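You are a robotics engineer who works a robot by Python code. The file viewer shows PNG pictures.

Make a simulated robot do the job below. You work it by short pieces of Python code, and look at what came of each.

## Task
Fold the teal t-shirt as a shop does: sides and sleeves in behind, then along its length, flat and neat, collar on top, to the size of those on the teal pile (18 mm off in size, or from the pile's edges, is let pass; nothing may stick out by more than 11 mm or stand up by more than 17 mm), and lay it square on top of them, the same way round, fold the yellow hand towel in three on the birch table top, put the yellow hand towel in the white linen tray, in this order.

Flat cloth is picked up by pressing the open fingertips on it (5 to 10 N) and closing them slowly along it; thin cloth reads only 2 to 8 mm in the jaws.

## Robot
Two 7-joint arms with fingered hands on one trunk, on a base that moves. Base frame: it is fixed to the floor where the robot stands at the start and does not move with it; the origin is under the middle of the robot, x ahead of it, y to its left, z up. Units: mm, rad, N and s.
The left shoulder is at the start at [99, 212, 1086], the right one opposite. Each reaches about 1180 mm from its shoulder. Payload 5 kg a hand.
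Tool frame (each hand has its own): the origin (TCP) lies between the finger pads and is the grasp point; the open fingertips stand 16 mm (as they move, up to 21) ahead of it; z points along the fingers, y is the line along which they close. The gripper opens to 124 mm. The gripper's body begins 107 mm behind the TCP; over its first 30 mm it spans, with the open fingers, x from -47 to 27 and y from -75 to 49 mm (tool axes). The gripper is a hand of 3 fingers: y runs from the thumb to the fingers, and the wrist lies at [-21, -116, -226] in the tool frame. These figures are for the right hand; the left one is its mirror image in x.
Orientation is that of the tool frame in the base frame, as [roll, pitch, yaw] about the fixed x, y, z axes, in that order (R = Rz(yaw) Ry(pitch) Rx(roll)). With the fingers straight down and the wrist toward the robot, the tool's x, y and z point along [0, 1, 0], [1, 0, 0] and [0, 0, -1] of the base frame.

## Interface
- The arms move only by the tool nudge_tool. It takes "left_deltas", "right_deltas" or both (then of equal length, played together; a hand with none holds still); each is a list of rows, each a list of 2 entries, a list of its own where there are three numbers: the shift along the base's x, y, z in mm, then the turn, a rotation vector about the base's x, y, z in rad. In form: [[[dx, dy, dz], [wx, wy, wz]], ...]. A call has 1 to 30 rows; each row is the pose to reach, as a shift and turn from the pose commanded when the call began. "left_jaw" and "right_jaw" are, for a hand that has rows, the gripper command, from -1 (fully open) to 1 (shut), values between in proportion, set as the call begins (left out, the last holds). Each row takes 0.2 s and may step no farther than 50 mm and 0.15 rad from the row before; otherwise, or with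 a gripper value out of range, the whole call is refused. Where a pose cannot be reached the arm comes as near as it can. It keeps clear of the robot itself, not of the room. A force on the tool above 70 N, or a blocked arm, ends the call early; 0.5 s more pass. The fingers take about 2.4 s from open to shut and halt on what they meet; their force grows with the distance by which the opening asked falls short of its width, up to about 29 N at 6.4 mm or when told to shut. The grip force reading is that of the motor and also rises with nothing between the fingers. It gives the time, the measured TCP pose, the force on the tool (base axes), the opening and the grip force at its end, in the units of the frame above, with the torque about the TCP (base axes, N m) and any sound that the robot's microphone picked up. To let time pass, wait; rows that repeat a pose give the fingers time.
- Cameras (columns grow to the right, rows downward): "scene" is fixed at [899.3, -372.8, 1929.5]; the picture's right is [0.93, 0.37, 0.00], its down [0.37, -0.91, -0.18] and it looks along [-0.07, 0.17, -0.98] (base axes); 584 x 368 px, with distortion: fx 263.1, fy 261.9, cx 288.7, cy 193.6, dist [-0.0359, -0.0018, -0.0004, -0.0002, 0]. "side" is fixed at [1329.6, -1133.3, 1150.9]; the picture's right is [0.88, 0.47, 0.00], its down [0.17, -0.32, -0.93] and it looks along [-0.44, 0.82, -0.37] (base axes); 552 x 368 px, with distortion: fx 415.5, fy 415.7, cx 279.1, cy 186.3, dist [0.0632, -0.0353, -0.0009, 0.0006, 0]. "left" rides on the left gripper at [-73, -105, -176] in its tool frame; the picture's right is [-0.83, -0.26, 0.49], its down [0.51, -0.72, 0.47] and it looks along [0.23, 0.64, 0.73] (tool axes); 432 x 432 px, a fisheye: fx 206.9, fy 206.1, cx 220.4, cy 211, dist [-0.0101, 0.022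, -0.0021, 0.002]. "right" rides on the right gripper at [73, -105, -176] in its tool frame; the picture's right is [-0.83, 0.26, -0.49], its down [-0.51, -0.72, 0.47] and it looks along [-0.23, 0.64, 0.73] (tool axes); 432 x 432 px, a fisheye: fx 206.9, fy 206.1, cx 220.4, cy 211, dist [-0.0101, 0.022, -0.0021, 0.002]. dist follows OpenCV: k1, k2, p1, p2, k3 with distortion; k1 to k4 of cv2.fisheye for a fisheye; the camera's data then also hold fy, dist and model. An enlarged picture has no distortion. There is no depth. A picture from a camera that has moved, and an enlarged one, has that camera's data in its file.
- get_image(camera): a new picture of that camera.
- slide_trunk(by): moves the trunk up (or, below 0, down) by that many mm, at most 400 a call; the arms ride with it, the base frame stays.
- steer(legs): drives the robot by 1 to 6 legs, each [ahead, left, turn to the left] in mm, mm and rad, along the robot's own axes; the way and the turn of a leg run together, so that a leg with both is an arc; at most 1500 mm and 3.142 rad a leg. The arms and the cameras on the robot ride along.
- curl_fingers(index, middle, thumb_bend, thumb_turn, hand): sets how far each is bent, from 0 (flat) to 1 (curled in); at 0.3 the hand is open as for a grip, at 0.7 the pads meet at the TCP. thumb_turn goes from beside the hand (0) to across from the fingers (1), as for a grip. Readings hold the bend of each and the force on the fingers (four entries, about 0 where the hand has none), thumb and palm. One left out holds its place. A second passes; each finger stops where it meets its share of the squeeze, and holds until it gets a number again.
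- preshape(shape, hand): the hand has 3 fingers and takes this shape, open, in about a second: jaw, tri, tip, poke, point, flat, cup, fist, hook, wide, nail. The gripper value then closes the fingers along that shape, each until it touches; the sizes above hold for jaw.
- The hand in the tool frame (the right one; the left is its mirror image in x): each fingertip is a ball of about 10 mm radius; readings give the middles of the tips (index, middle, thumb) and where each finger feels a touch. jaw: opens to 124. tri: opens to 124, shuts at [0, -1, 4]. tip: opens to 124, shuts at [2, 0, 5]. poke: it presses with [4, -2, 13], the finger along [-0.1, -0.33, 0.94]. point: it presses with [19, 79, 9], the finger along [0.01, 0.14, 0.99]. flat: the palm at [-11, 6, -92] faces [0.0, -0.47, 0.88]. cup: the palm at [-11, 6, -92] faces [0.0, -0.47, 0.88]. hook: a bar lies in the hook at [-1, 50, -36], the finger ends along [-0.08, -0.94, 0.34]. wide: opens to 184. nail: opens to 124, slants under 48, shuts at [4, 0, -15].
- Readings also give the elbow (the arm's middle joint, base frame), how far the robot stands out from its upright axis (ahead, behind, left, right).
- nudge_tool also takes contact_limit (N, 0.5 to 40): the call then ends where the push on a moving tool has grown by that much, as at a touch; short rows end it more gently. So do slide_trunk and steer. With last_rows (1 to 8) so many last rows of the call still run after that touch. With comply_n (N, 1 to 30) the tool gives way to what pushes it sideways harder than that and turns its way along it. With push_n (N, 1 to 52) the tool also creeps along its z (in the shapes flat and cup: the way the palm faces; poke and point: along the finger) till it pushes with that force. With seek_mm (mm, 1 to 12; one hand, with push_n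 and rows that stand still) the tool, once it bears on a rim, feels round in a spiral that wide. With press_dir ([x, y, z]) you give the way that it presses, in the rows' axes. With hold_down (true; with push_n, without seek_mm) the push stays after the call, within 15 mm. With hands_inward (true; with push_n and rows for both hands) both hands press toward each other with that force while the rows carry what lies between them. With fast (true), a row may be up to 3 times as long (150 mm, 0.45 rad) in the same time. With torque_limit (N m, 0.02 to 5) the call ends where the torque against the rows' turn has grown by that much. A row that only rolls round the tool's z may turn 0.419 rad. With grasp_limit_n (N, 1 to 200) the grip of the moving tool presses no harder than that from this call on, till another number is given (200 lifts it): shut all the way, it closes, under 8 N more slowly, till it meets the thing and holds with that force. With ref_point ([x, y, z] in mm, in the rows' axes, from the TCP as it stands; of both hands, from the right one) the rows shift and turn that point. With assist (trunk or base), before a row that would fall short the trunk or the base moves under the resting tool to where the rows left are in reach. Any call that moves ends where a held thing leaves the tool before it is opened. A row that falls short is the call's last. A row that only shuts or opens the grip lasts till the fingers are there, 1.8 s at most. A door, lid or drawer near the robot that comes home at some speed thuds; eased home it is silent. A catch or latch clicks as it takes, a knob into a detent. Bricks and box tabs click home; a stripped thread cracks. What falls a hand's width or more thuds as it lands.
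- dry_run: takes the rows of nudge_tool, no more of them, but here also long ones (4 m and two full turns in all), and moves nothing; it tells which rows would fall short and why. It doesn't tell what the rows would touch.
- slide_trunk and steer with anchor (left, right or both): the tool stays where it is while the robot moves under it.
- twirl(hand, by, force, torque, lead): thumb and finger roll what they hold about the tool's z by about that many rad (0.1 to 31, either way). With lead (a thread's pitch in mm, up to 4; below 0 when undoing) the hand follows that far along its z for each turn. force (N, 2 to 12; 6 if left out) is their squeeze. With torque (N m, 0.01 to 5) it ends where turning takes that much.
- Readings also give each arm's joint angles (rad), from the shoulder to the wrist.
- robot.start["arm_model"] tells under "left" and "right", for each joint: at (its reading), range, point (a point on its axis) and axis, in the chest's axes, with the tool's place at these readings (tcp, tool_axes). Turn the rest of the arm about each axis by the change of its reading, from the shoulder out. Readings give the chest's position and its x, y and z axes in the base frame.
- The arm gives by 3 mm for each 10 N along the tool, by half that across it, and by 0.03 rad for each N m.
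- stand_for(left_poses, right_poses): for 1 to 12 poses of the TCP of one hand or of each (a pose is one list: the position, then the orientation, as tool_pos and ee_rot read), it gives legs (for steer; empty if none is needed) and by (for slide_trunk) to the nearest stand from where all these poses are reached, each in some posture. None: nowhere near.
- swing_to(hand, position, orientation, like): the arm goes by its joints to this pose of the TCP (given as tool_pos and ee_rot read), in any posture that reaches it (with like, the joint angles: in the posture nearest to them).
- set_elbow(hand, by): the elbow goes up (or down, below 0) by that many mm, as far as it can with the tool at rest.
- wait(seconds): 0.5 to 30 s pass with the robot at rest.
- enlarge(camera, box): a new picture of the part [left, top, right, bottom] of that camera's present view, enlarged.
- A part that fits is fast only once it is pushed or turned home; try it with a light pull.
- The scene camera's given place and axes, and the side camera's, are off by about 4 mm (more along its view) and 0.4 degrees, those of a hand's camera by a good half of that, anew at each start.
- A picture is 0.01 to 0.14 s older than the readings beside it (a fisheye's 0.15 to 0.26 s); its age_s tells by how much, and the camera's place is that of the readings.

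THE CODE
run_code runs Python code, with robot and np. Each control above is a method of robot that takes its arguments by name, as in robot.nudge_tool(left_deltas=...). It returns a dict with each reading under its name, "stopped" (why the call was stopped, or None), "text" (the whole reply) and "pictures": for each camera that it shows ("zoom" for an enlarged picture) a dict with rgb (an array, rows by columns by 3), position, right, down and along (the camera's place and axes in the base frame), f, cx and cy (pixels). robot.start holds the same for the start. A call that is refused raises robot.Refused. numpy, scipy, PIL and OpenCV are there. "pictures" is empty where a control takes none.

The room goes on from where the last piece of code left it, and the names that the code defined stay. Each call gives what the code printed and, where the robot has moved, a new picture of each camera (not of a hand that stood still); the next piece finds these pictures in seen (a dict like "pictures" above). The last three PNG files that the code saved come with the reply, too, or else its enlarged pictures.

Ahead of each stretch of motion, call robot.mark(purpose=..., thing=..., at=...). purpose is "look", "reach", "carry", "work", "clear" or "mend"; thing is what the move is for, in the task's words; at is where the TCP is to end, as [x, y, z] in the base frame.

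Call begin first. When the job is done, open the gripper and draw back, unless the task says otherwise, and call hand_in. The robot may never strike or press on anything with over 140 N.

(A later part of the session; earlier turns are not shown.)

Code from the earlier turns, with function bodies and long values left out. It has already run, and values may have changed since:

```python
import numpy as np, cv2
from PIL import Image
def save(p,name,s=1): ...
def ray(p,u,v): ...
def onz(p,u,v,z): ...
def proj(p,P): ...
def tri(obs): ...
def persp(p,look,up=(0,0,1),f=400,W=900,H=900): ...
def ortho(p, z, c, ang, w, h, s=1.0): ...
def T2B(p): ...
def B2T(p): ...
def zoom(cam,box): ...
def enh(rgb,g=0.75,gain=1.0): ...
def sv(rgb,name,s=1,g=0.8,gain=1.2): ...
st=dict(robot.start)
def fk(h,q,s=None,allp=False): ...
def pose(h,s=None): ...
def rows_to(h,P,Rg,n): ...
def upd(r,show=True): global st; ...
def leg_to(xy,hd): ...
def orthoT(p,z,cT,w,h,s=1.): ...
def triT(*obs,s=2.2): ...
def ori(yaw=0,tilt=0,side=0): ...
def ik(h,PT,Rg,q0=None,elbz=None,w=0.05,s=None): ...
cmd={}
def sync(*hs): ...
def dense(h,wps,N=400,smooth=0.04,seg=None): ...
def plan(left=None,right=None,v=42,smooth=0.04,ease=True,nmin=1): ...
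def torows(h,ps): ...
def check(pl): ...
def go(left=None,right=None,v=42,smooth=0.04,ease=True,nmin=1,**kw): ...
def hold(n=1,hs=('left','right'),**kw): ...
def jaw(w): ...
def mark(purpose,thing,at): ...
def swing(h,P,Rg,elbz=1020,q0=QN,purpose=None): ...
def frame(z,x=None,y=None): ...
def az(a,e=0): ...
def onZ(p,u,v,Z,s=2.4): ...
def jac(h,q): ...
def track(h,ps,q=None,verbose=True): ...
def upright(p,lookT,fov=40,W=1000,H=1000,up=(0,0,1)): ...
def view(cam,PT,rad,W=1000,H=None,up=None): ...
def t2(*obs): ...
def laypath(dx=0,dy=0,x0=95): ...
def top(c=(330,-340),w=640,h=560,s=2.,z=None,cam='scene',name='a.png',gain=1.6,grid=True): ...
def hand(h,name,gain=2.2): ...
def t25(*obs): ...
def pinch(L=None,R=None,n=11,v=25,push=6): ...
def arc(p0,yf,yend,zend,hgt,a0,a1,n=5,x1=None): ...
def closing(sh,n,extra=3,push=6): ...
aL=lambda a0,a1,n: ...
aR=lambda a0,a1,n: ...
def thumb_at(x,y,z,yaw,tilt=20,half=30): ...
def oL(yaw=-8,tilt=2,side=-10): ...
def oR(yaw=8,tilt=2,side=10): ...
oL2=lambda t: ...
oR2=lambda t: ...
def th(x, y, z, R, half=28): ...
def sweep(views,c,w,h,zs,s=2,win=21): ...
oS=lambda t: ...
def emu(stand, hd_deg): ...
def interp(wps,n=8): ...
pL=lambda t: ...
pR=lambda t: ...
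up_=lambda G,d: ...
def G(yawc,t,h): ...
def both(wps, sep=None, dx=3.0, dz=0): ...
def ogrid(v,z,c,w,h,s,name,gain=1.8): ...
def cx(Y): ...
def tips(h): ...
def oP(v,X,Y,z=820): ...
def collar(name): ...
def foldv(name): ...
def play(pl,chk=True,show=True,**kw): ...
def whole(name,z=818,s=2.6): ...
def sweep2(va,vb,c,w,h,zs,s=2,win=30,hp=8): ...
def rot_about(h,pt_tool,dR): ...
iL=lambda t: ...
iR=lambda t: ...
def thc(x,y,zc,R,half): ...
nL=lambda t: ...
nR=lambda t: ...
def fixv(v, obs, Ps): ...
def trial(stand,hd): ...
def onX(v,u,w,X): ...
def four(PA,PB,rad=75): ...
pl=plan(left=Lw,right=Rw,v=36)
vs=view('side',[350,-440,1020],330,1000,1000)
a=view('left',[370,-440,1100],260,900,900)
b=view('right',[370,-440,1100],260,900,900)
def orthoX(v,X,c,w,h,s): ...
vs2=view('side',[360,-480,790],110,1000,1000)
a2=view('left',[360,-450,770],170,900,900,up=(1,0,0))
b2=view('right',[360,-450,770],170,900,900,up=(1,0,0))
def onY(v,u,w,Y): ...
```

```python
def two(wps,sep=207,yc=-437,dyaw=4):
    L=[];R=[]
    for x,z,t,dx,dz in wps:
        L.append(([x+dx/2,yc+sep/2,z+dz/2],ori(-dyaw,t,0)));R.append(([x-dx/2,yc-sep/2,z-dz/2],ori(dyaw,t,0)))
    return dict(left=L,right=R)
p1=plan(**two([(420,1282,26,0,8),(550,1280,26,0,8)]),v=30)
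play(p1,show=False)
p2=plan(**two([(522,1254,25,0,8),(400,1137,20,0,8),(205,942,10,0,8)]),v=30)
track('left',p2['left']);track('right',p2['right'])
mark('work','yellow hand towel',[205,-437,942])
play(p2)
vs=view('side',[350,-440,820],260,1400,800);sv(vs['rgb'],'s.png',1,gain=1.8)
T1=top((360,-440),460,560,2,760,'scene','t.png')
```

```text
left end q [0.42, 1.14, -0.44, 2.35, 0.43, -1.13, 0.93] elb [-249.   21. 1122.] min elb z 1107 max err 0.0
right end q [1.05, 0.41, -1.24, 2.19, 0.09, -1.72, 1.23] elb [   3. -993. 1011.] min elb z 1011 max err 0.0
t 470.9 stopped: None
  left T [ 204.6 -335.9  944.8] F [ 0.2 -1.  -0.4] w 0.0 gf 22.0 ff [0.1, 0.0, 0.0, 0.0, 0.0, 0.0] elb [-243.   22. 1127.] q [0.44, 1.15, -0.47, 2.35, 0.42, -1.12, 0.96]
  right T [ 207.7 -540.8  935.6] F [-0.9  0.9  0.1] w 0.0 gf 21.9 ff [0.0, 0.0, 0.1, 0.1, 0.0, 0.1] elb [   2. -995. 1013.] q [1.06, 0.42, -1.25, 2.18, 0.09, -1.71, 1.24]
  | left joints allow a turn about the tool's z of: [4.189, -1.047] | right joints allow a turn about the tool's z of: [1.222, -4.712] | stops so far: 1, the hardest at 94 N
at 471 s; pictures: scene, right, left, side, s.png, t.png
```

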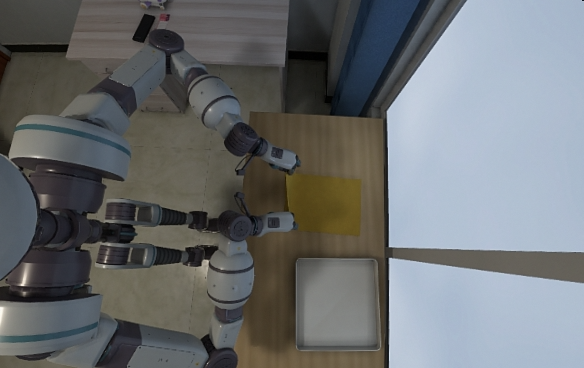

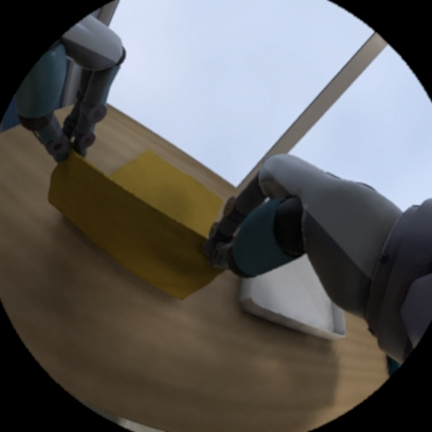

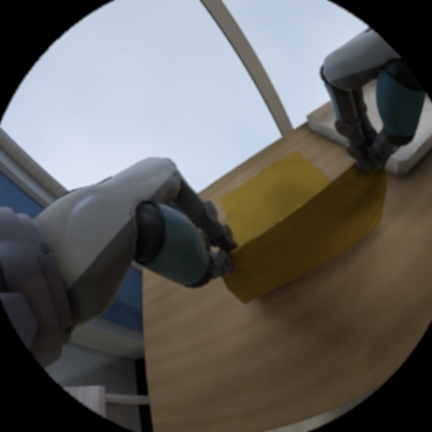

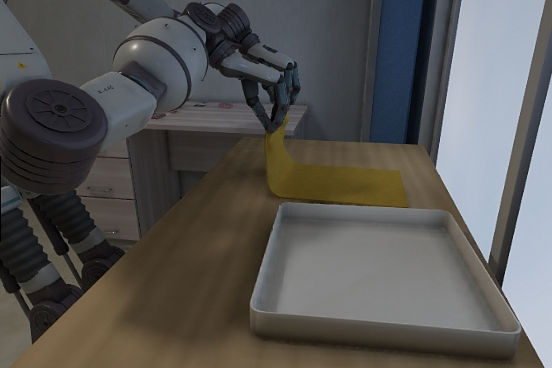

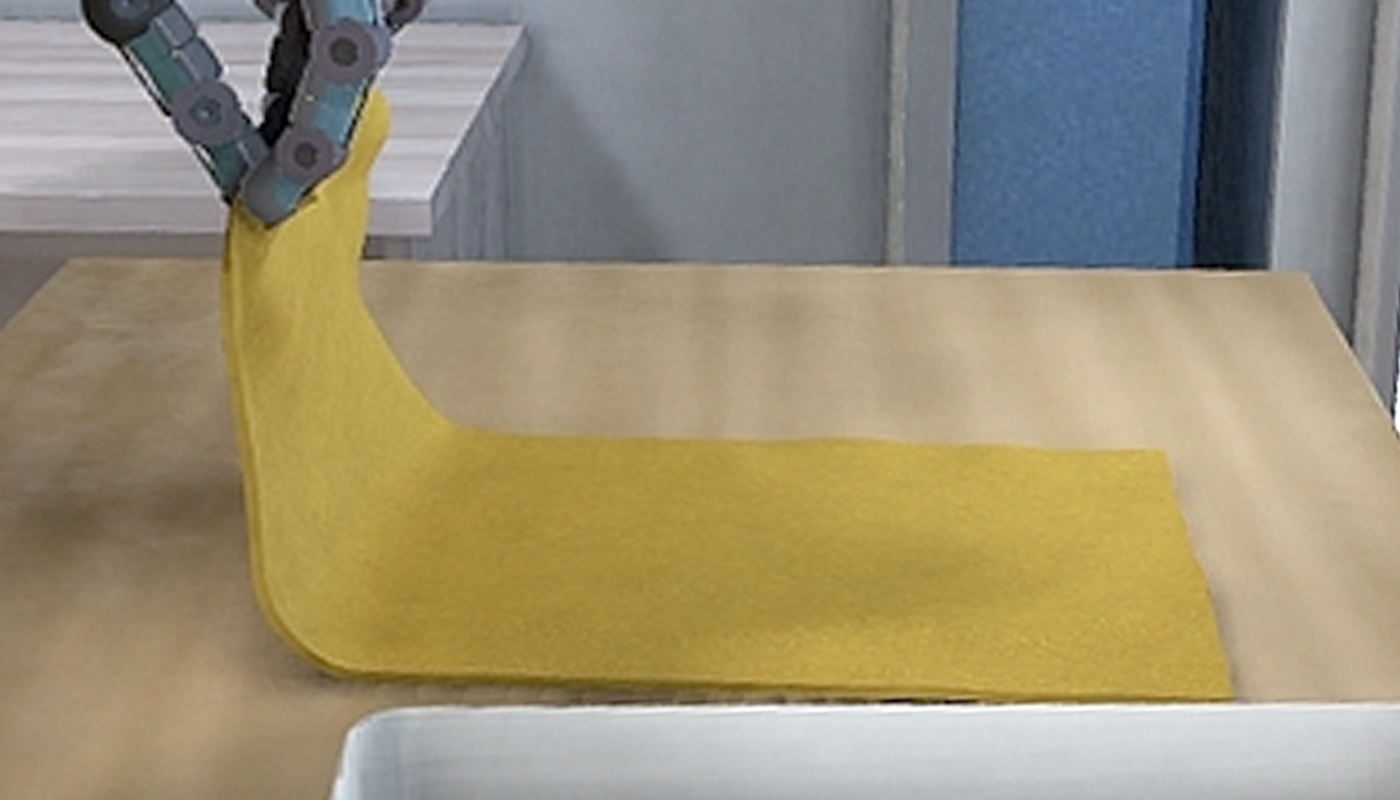

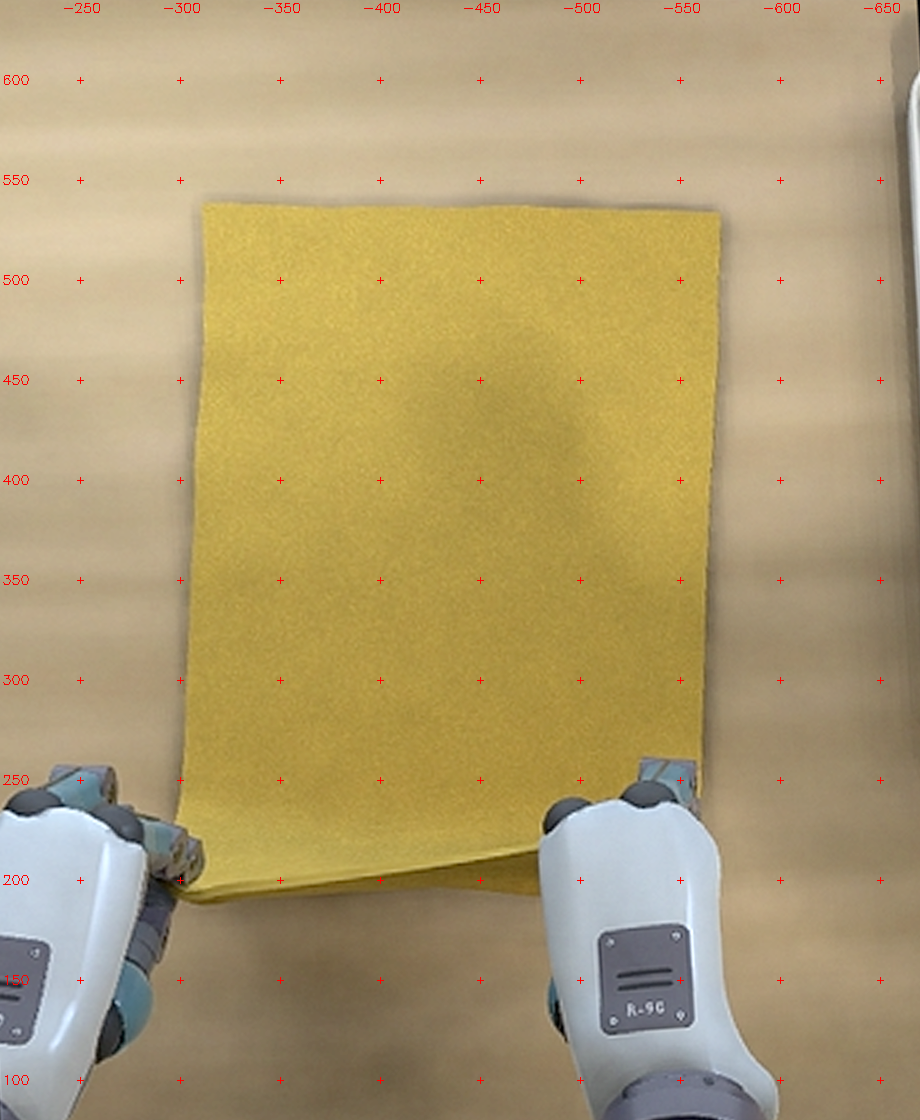

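```python
pts=[(1232,697),(350,675),(305,657),(275,628),(258,585),(247,480),(235,350),(228,270),(232,215),(240,198)]
Ys=[-570,-560,-559,-559,-558,-558,-557,-556,-553,-551]
P=np.array([onY(vs,u,v,Y) for (u,v),Y in zip(pts,Ys)]);print(P.round(),np.linalg.norm(np.diff(P,axis=0),axis=1).sum())
V=[view('left',[205,-336,930],60,700,700),view('right',[205,-541,925],60,700,700),view('right',[205,-336,930],60,700,700),view('left',[205,-541,925],60,700,700)]
E=[enh(v['rgb'],0.8,2.4) for v in V];Image.fromarray(np.vstack([np.hstack(E[:2]),np.hstack(E[2:])])).save('f.png')
v2=view('side',[210,-541,925],60,800,800);sv(v2['rgb'],'s.png',1,gain=1.8)
```

```text
[[ 532. -570.  760.]
 [ 235. -560.  759.]
 [ 220. -559.  765.]
 [ 210. -559.  775.]
 [ 205. -558.  790.]
 [ 203. -558.  828.]
 [ 201. -557.  873.]
 [ 200. -556.  900.]
 [ 201. -553.  918.]
 [ 204. -551.  923.]] 477.90735920273687
at 471 s; pictures: f.png, s.png
```

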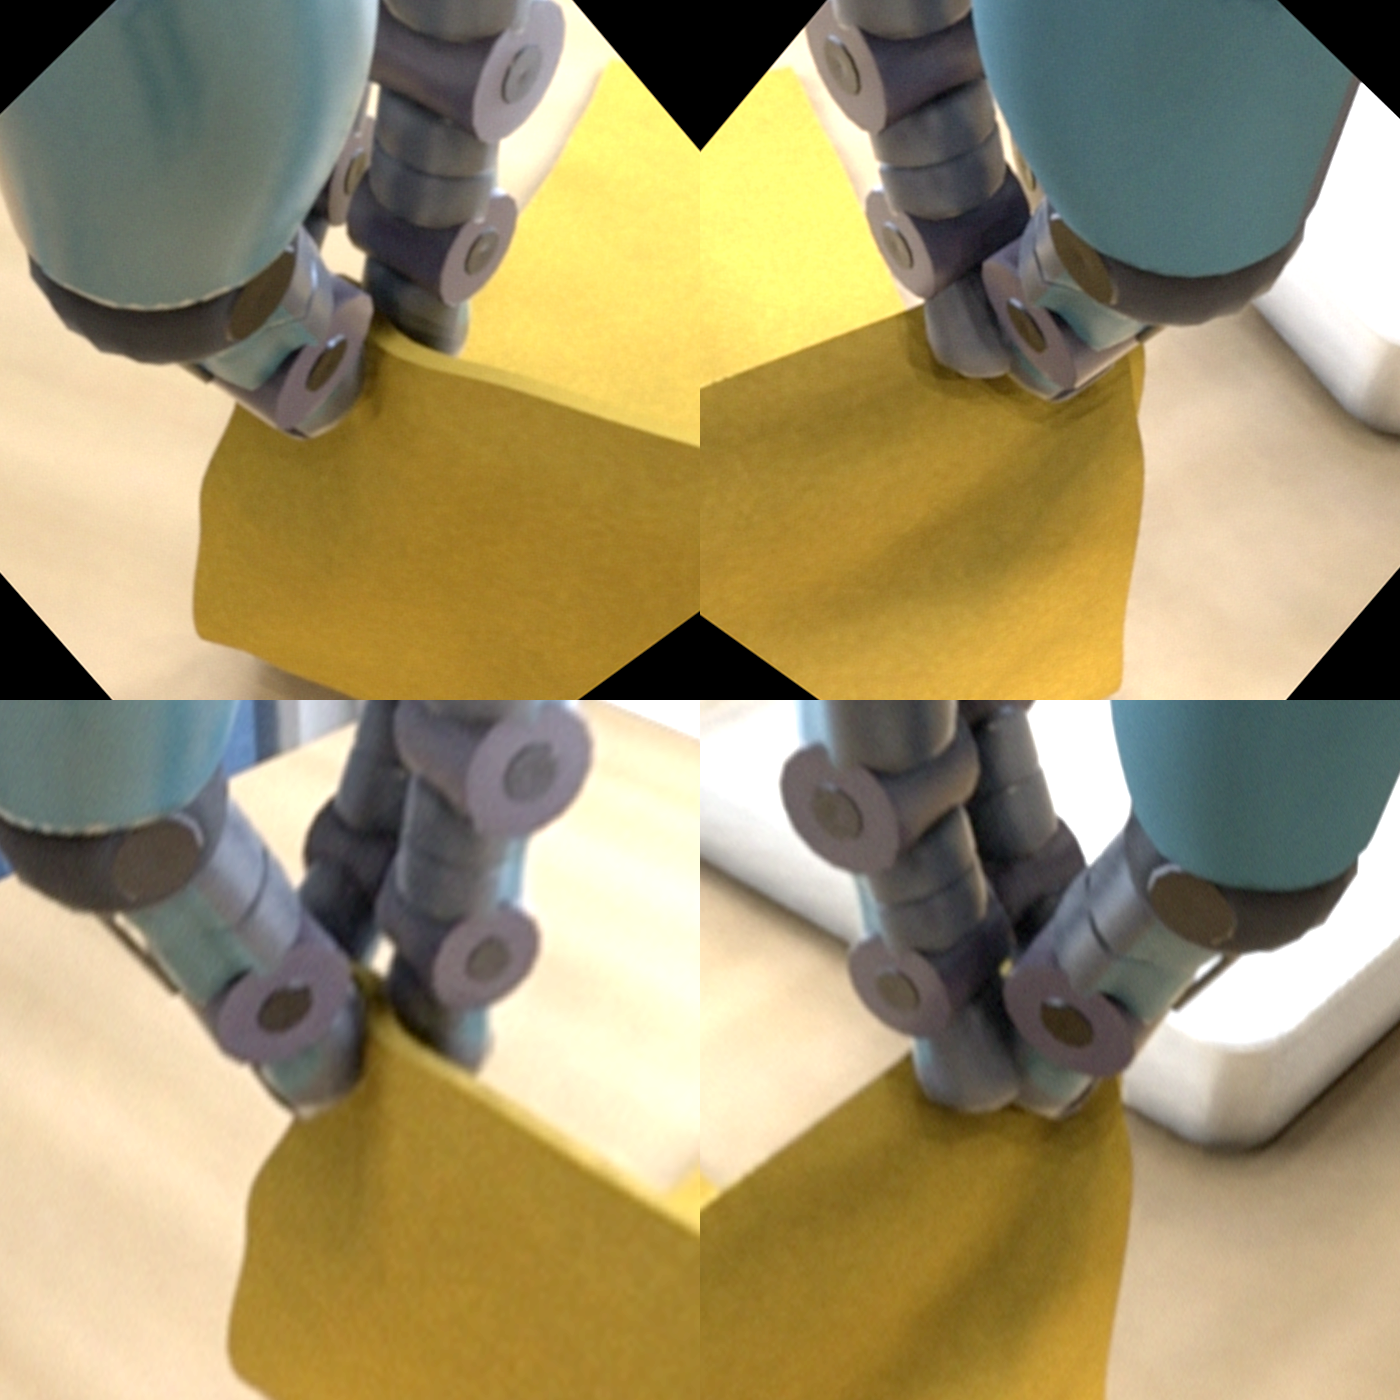

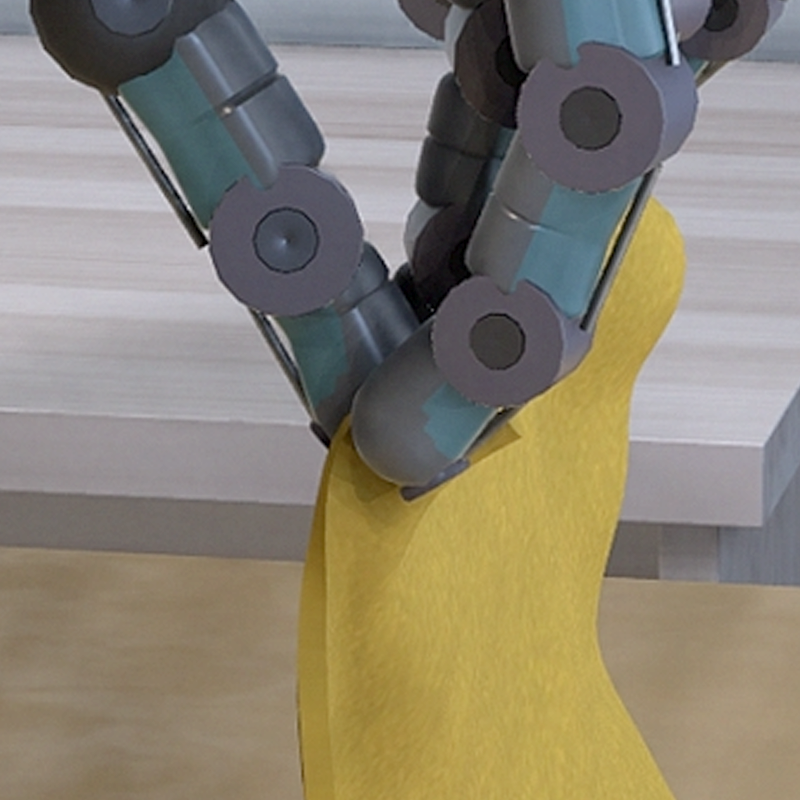

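```python
Lw=[([262,-333,915],ori(-5,-2,0)),([322,-331,853],ori(-6,-15,0)),([355,-330.5,794],ori(-6,-25,0))]
Rw=[([256,-539,905],ori(3,-2,0)),([308,-537.5,847],ori(2,-15,0)),([338,-536.5,794],ori(2,-25,0))]
pl=plan(left=Lw,right=Rw,v=24)
track('left',pl['left']);track('right',pl['right']);print(check(pl)[0],len(pl['left']))
mark('work','yellow hand towel',[347,-434,794])
play(pl)
vs=view('side',[350,-440,800],260,1400,800);sv(vs['rgb'],'s.png',1,gain=1.8)
T1=top((360,-440),460,460,2,768,'scene','t.png')
a=view('left',[300,-440,770],190,900,900,up=(1,0,0));b=view('right',[300,-440,770],190,900,900,up=(1,0,0))
Image.fromarray(np.hstack([ogrid(v,768,(300,-435),320,280,2.6,None,gain=2.) for v in(a,b)])).save('ab.png')
```

```text
left end q [0.96, 0.7, -0.76, 1.5, 0.83, -1.43, 0.41] elb [ -53. -119. 1046.] min elb z 1046 max err 0.0
right end q [1.14, 0.21, -1.09, 1.39, 0.65, -1.54, 0.91] elb [  52. -903. 1027.] min elb z 1013 max err 0.0
True 11
t 474.3 stopped: None
  left T [ 355.4 -329.7  794. ] F [ 0.  -0.9  0.1] w 0.0 gf 22.1 ff [0.1, 0.0, 0.0, 0.0, 0.0, 0.0] elb [ -53. -121. 1041.] q [0.95, 0.7, -0.74, 1.5, 0.83, -1.44, 0.4]
  right T [ 337.3 -536.   794.8] F [-0.1  1.7 -0.5] w 0.0 gf 21.7 ff [0.0, 0.0, 0.0, 0.0, 0.0, 0.1] elb [  50. -901. 1027.] q [1.14, 0.21, -1.08, 1.39, 0.64, -1.55, 0.91]
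  | left joints allow a turn about the tool's z of: [1.92, -2.618] | right joints allow a turn about the tool's z of: [1.745, -2.094] | stops so far: 1, the hardest at 94 N
at 474 s; pictures: scene, right, left, side, s.png, t.png, ab.png
```

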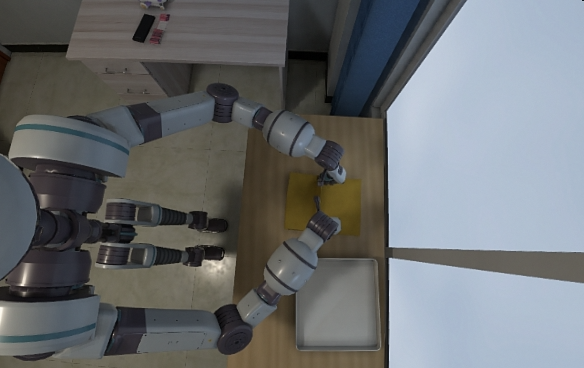

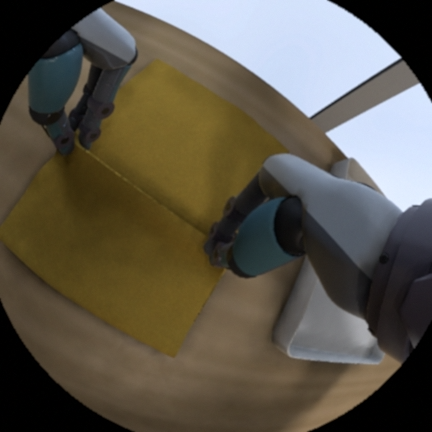

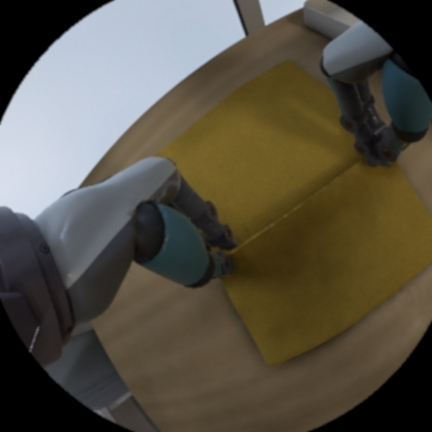

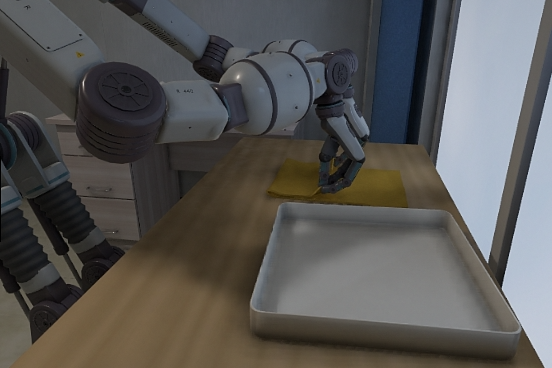

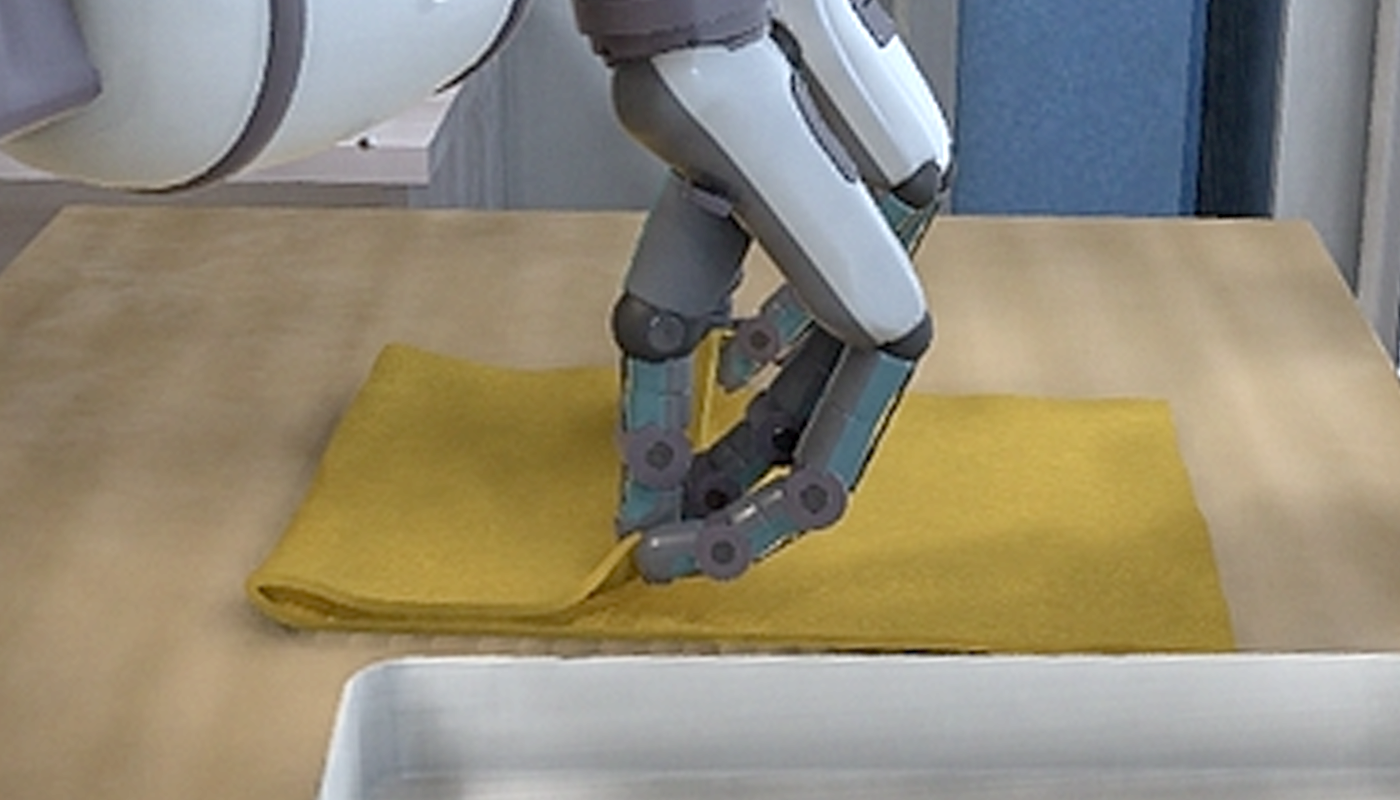

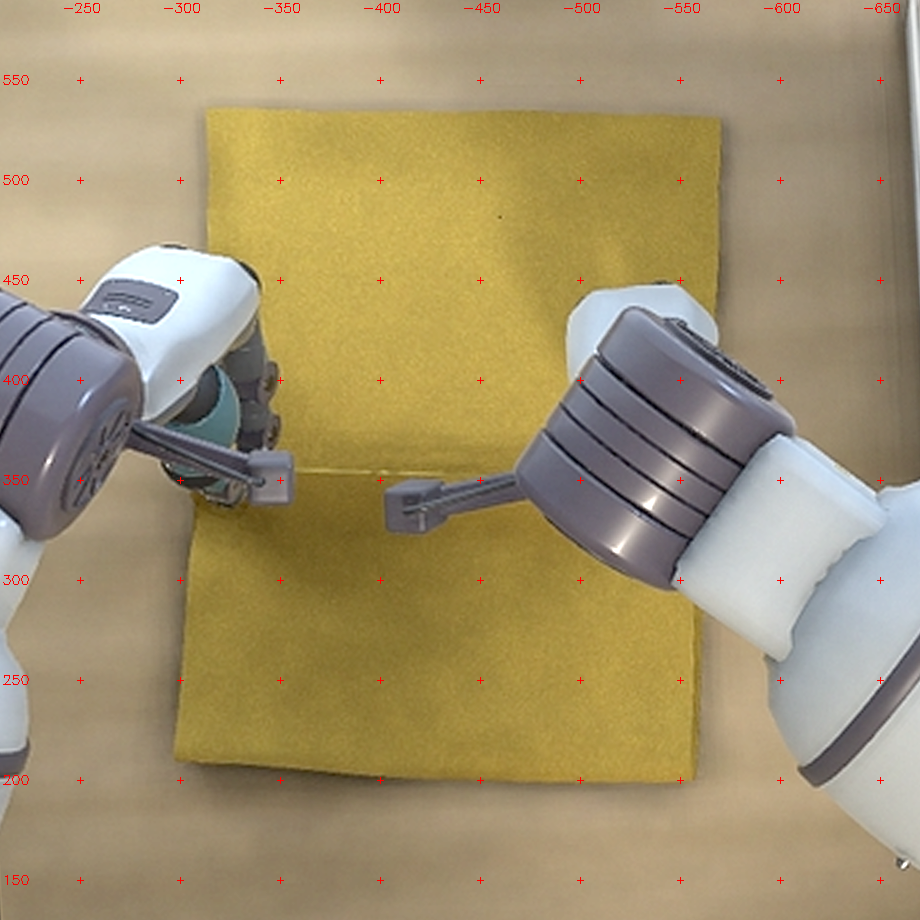

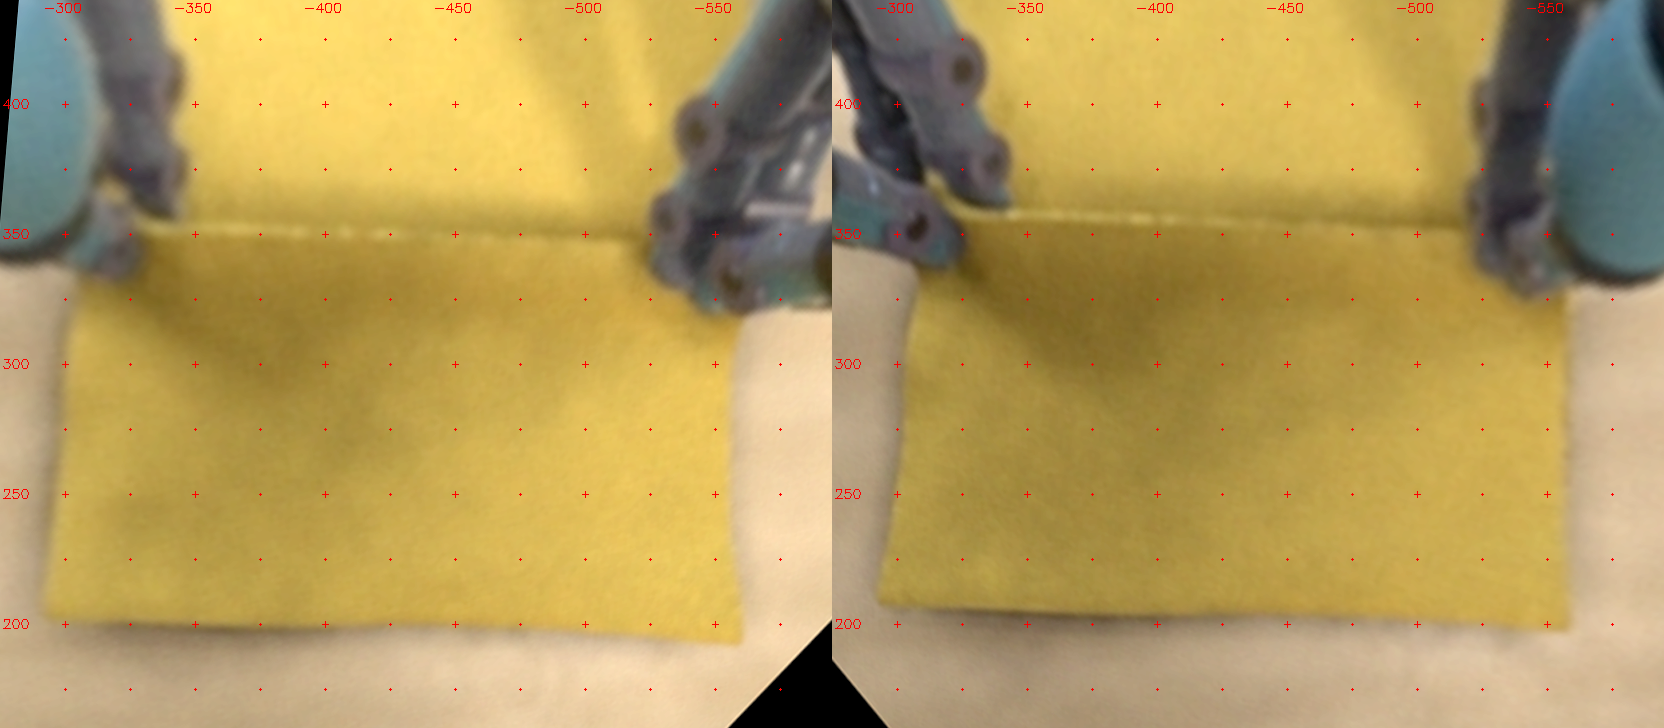

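```python
pl={'left':[(cmd['left'][0]+np.array(d),cmd['left'][1]) for d in ([-3,-.5,0],[-7,-1,-1])],'right':[(cmd['right'][0]+np.array(d),cmd['right'][1]) for d in ([-1.5,.5,0],[-3,1,-1])]}
play(pl,chk=False,show=False)
mark('clear','yellow hand towel',[400,-434,825])
pl={h:[(cmd[h][0]+np.array(d),cmd[h][1]) for d in ([1,0,2],[3,0,5],[7,0,8],[14,0,12])] for h in('left','right')}
play(pl,chk=False,show=False,left_jaw=jaw(46),right_jaw=jaw(46))
GL=th(485.5,-334,760,ori(-5,-3,0),half=34);GR=th(481,-547.5,760,ori(2,-3,0),half=33.5)
print(GL[0],GR[0])
mark('reach','yellow hand towel',[517,-441,780])
go(left=[([420,-332,835],ori(-6,-16,0)),up_(GL,26)],right=[([410,-541,835],ori(2,-16,0)),up_(GR,26)],v=34)
vs=view('side',[350,-440,800],260,1400,800);sv(vs['rgb'],'s.png',1,gain=1.8)
T1=top((360,-440),460,460,2,764,'scene','t.png')
a=view('left',[440,-440,760],200,900,900,up=(1,0,0));b=view('right',[440,-440,760],200,900,900,up=(1,0,0))
Image.fromarray(np.hstack([ogrid(v,761,(440,-435),320,280,2.6,None,gain=2.) for v in(a,b)])).save('ab.png');print(tips('left'),tips('right'))
```

```text
[np.float64(519.5327484364465), np.float64(-336.9774796768187), np.float64(778.5354750814798)] [np.float64(514.6429263852762), np.float64(-546.3251631226719), np.float64(778.5616430596014)]
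t 478.6 stopped: None
  left T [ 517.5 -337.4  804.3] F [-0.7  0.3  0.1] w 45.5 gf 0.1 ff [0.0, 0.0, 0.0, 0.0, 0.0, 0.0] elb [  -3. -176. 1043.] q [1.04, 0.56, -0.72, 1.24, 0.65, -1.04, 0.32]
  right T [ 513.6 -546.7  805.2] F [-0.2 -0.2 -0.1] w 45.3 gf 0.1 ff [0.0, 0.0, 0.1, 0.1, 0.0, 0.0] elb [  83. -863. 1063.] q [1.24, 0.14, -1.09, 1.09, 0.42, -1.15, 0.85]
  | left joints allow a turn about the tool's z of: [1.396, -1.396] | right joints allow a turn about the tool's z of: [1.222, -1.396] | stops so far: 1, the hardest at 94 N
[[549.0, -348.0, 799.0], [551.0, -325.0, 797.0], [484.0, -335.0, 803.0]] [[546.0, -536.0, 798.0], [547.0, -561.0, 799.0], [480.0, -548.0, 803.0]]
at 479 s; pictures: scene, right, left, side, s.png, t.png, ab.png
```

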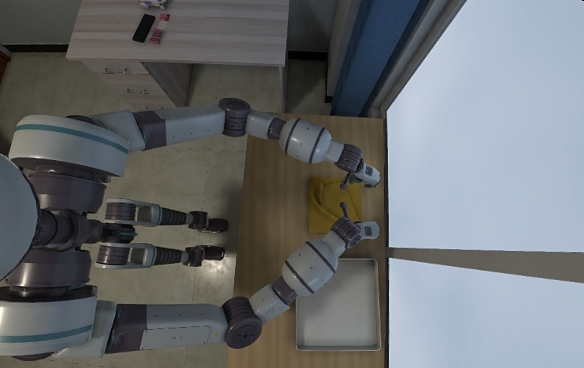

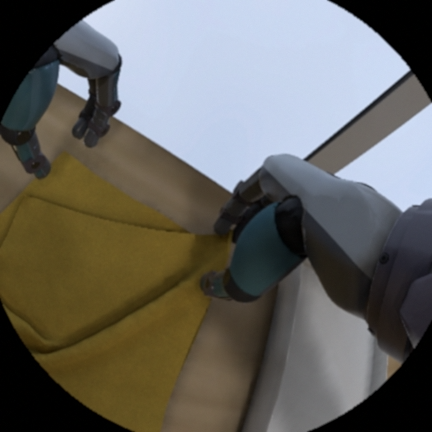

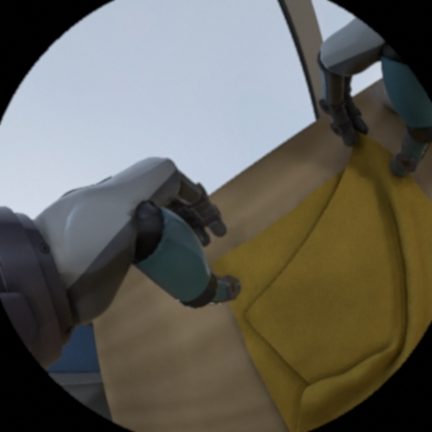

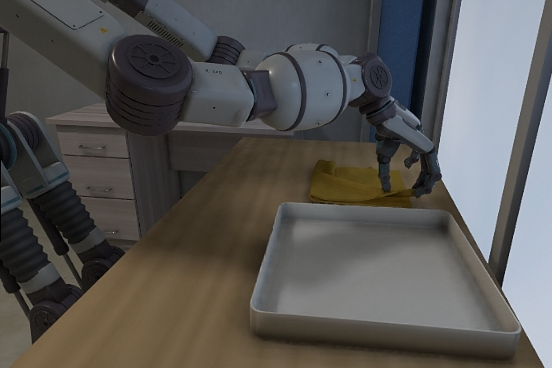

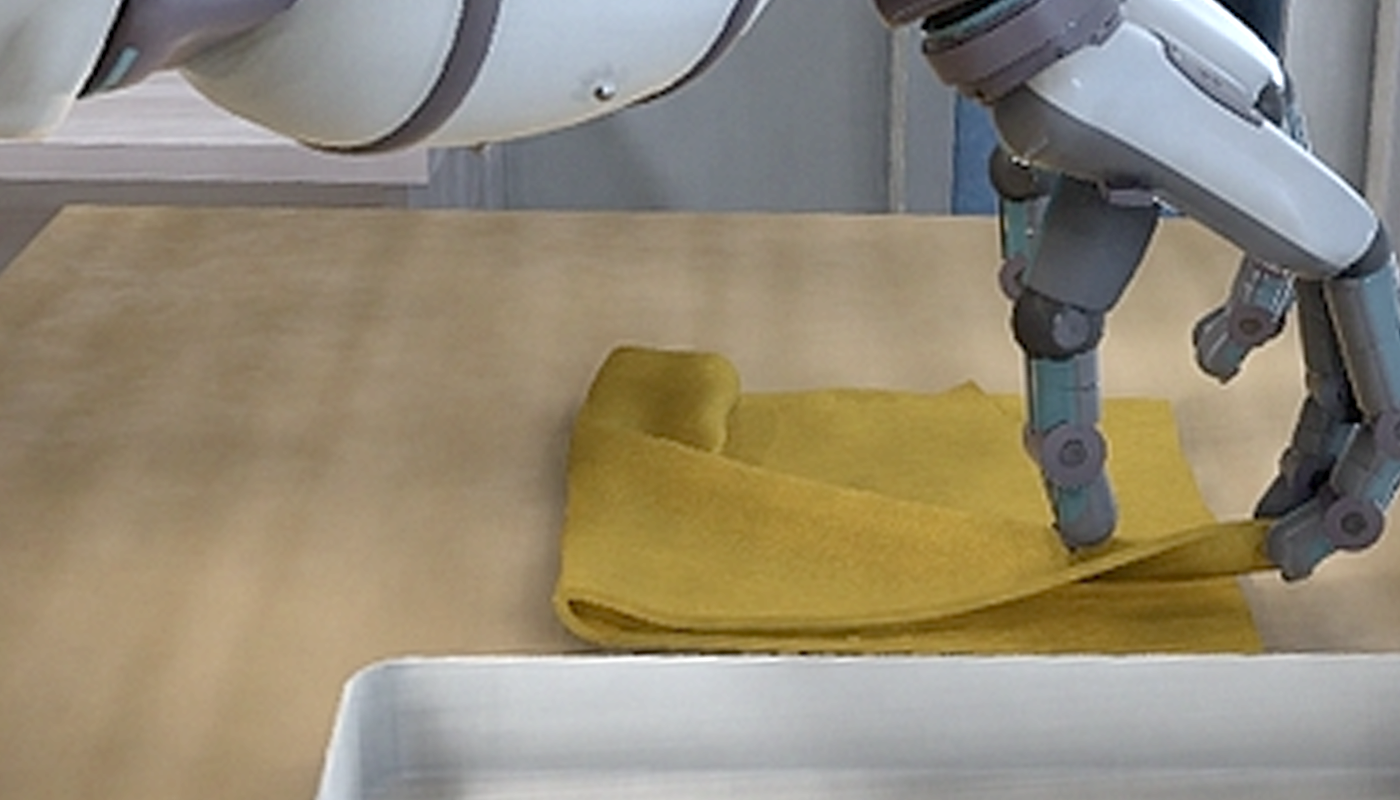

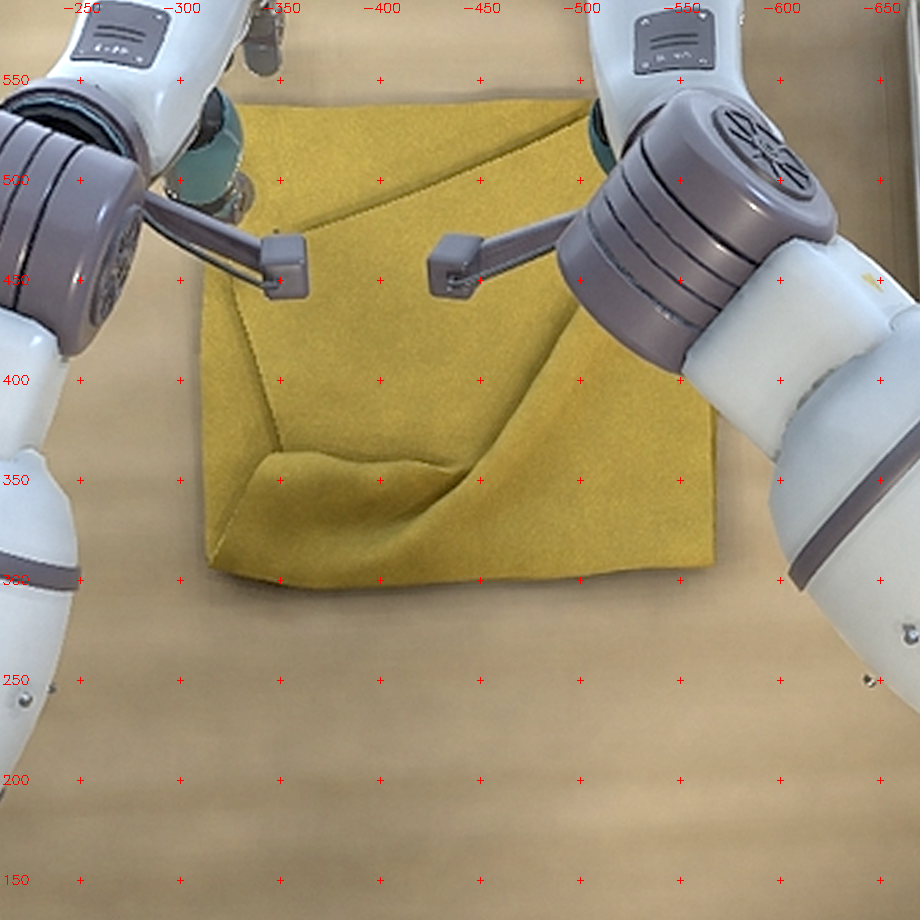

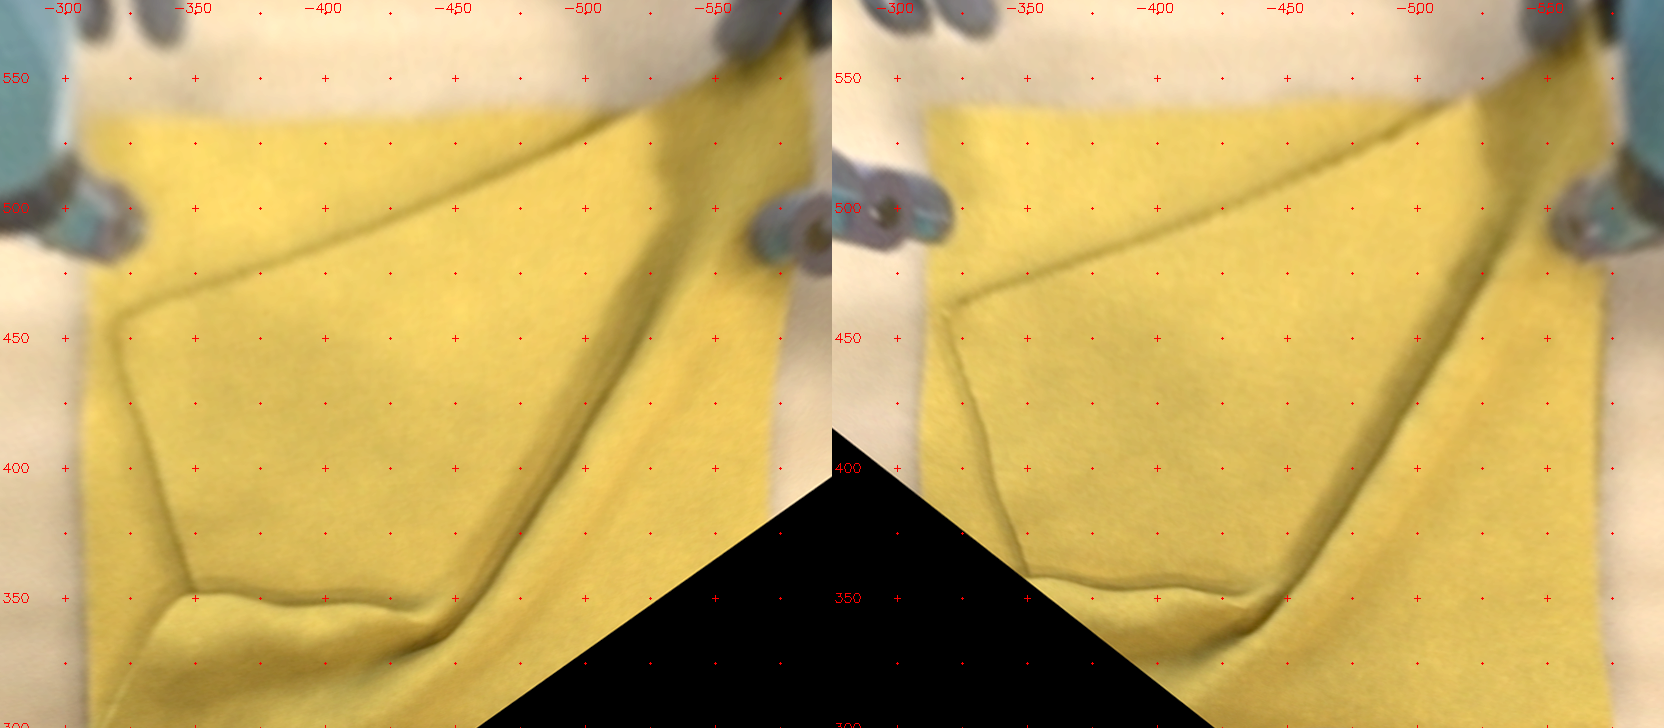

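```python
V=[view('left',[465,-335,770],60,700,700),view('right',[535,-548,790],55,700,700),view('right',[465,-335,770],60,700,700),view('left',[535,-548,790],55,700,700)]
E=[enh(v['rgb'],0.8,2.2) for v in V];Image.fromarray(np.vstack([np.hstack(E[:2]),np.hstack(E[2:])])).save('f.png')
v2=view('side',[530,-548,790],60,900,900);sv(v2['rgb'],'s.png',1,gain=1.8)
print(st['right_fingertips'],st['right_bend'],st['right_finger forces'])
```

```text
[[9.4, 33.1, 5.6], [-15.7, 33.2, 4.8], [-0.1, -33.7, 4.2]] [0.55, 0.55, 0.56, 1.0] [0.0, 0.0, 0.1, 0.1, 0.0, 0.0]
at 479 s; pictures: f.png, s.png
```

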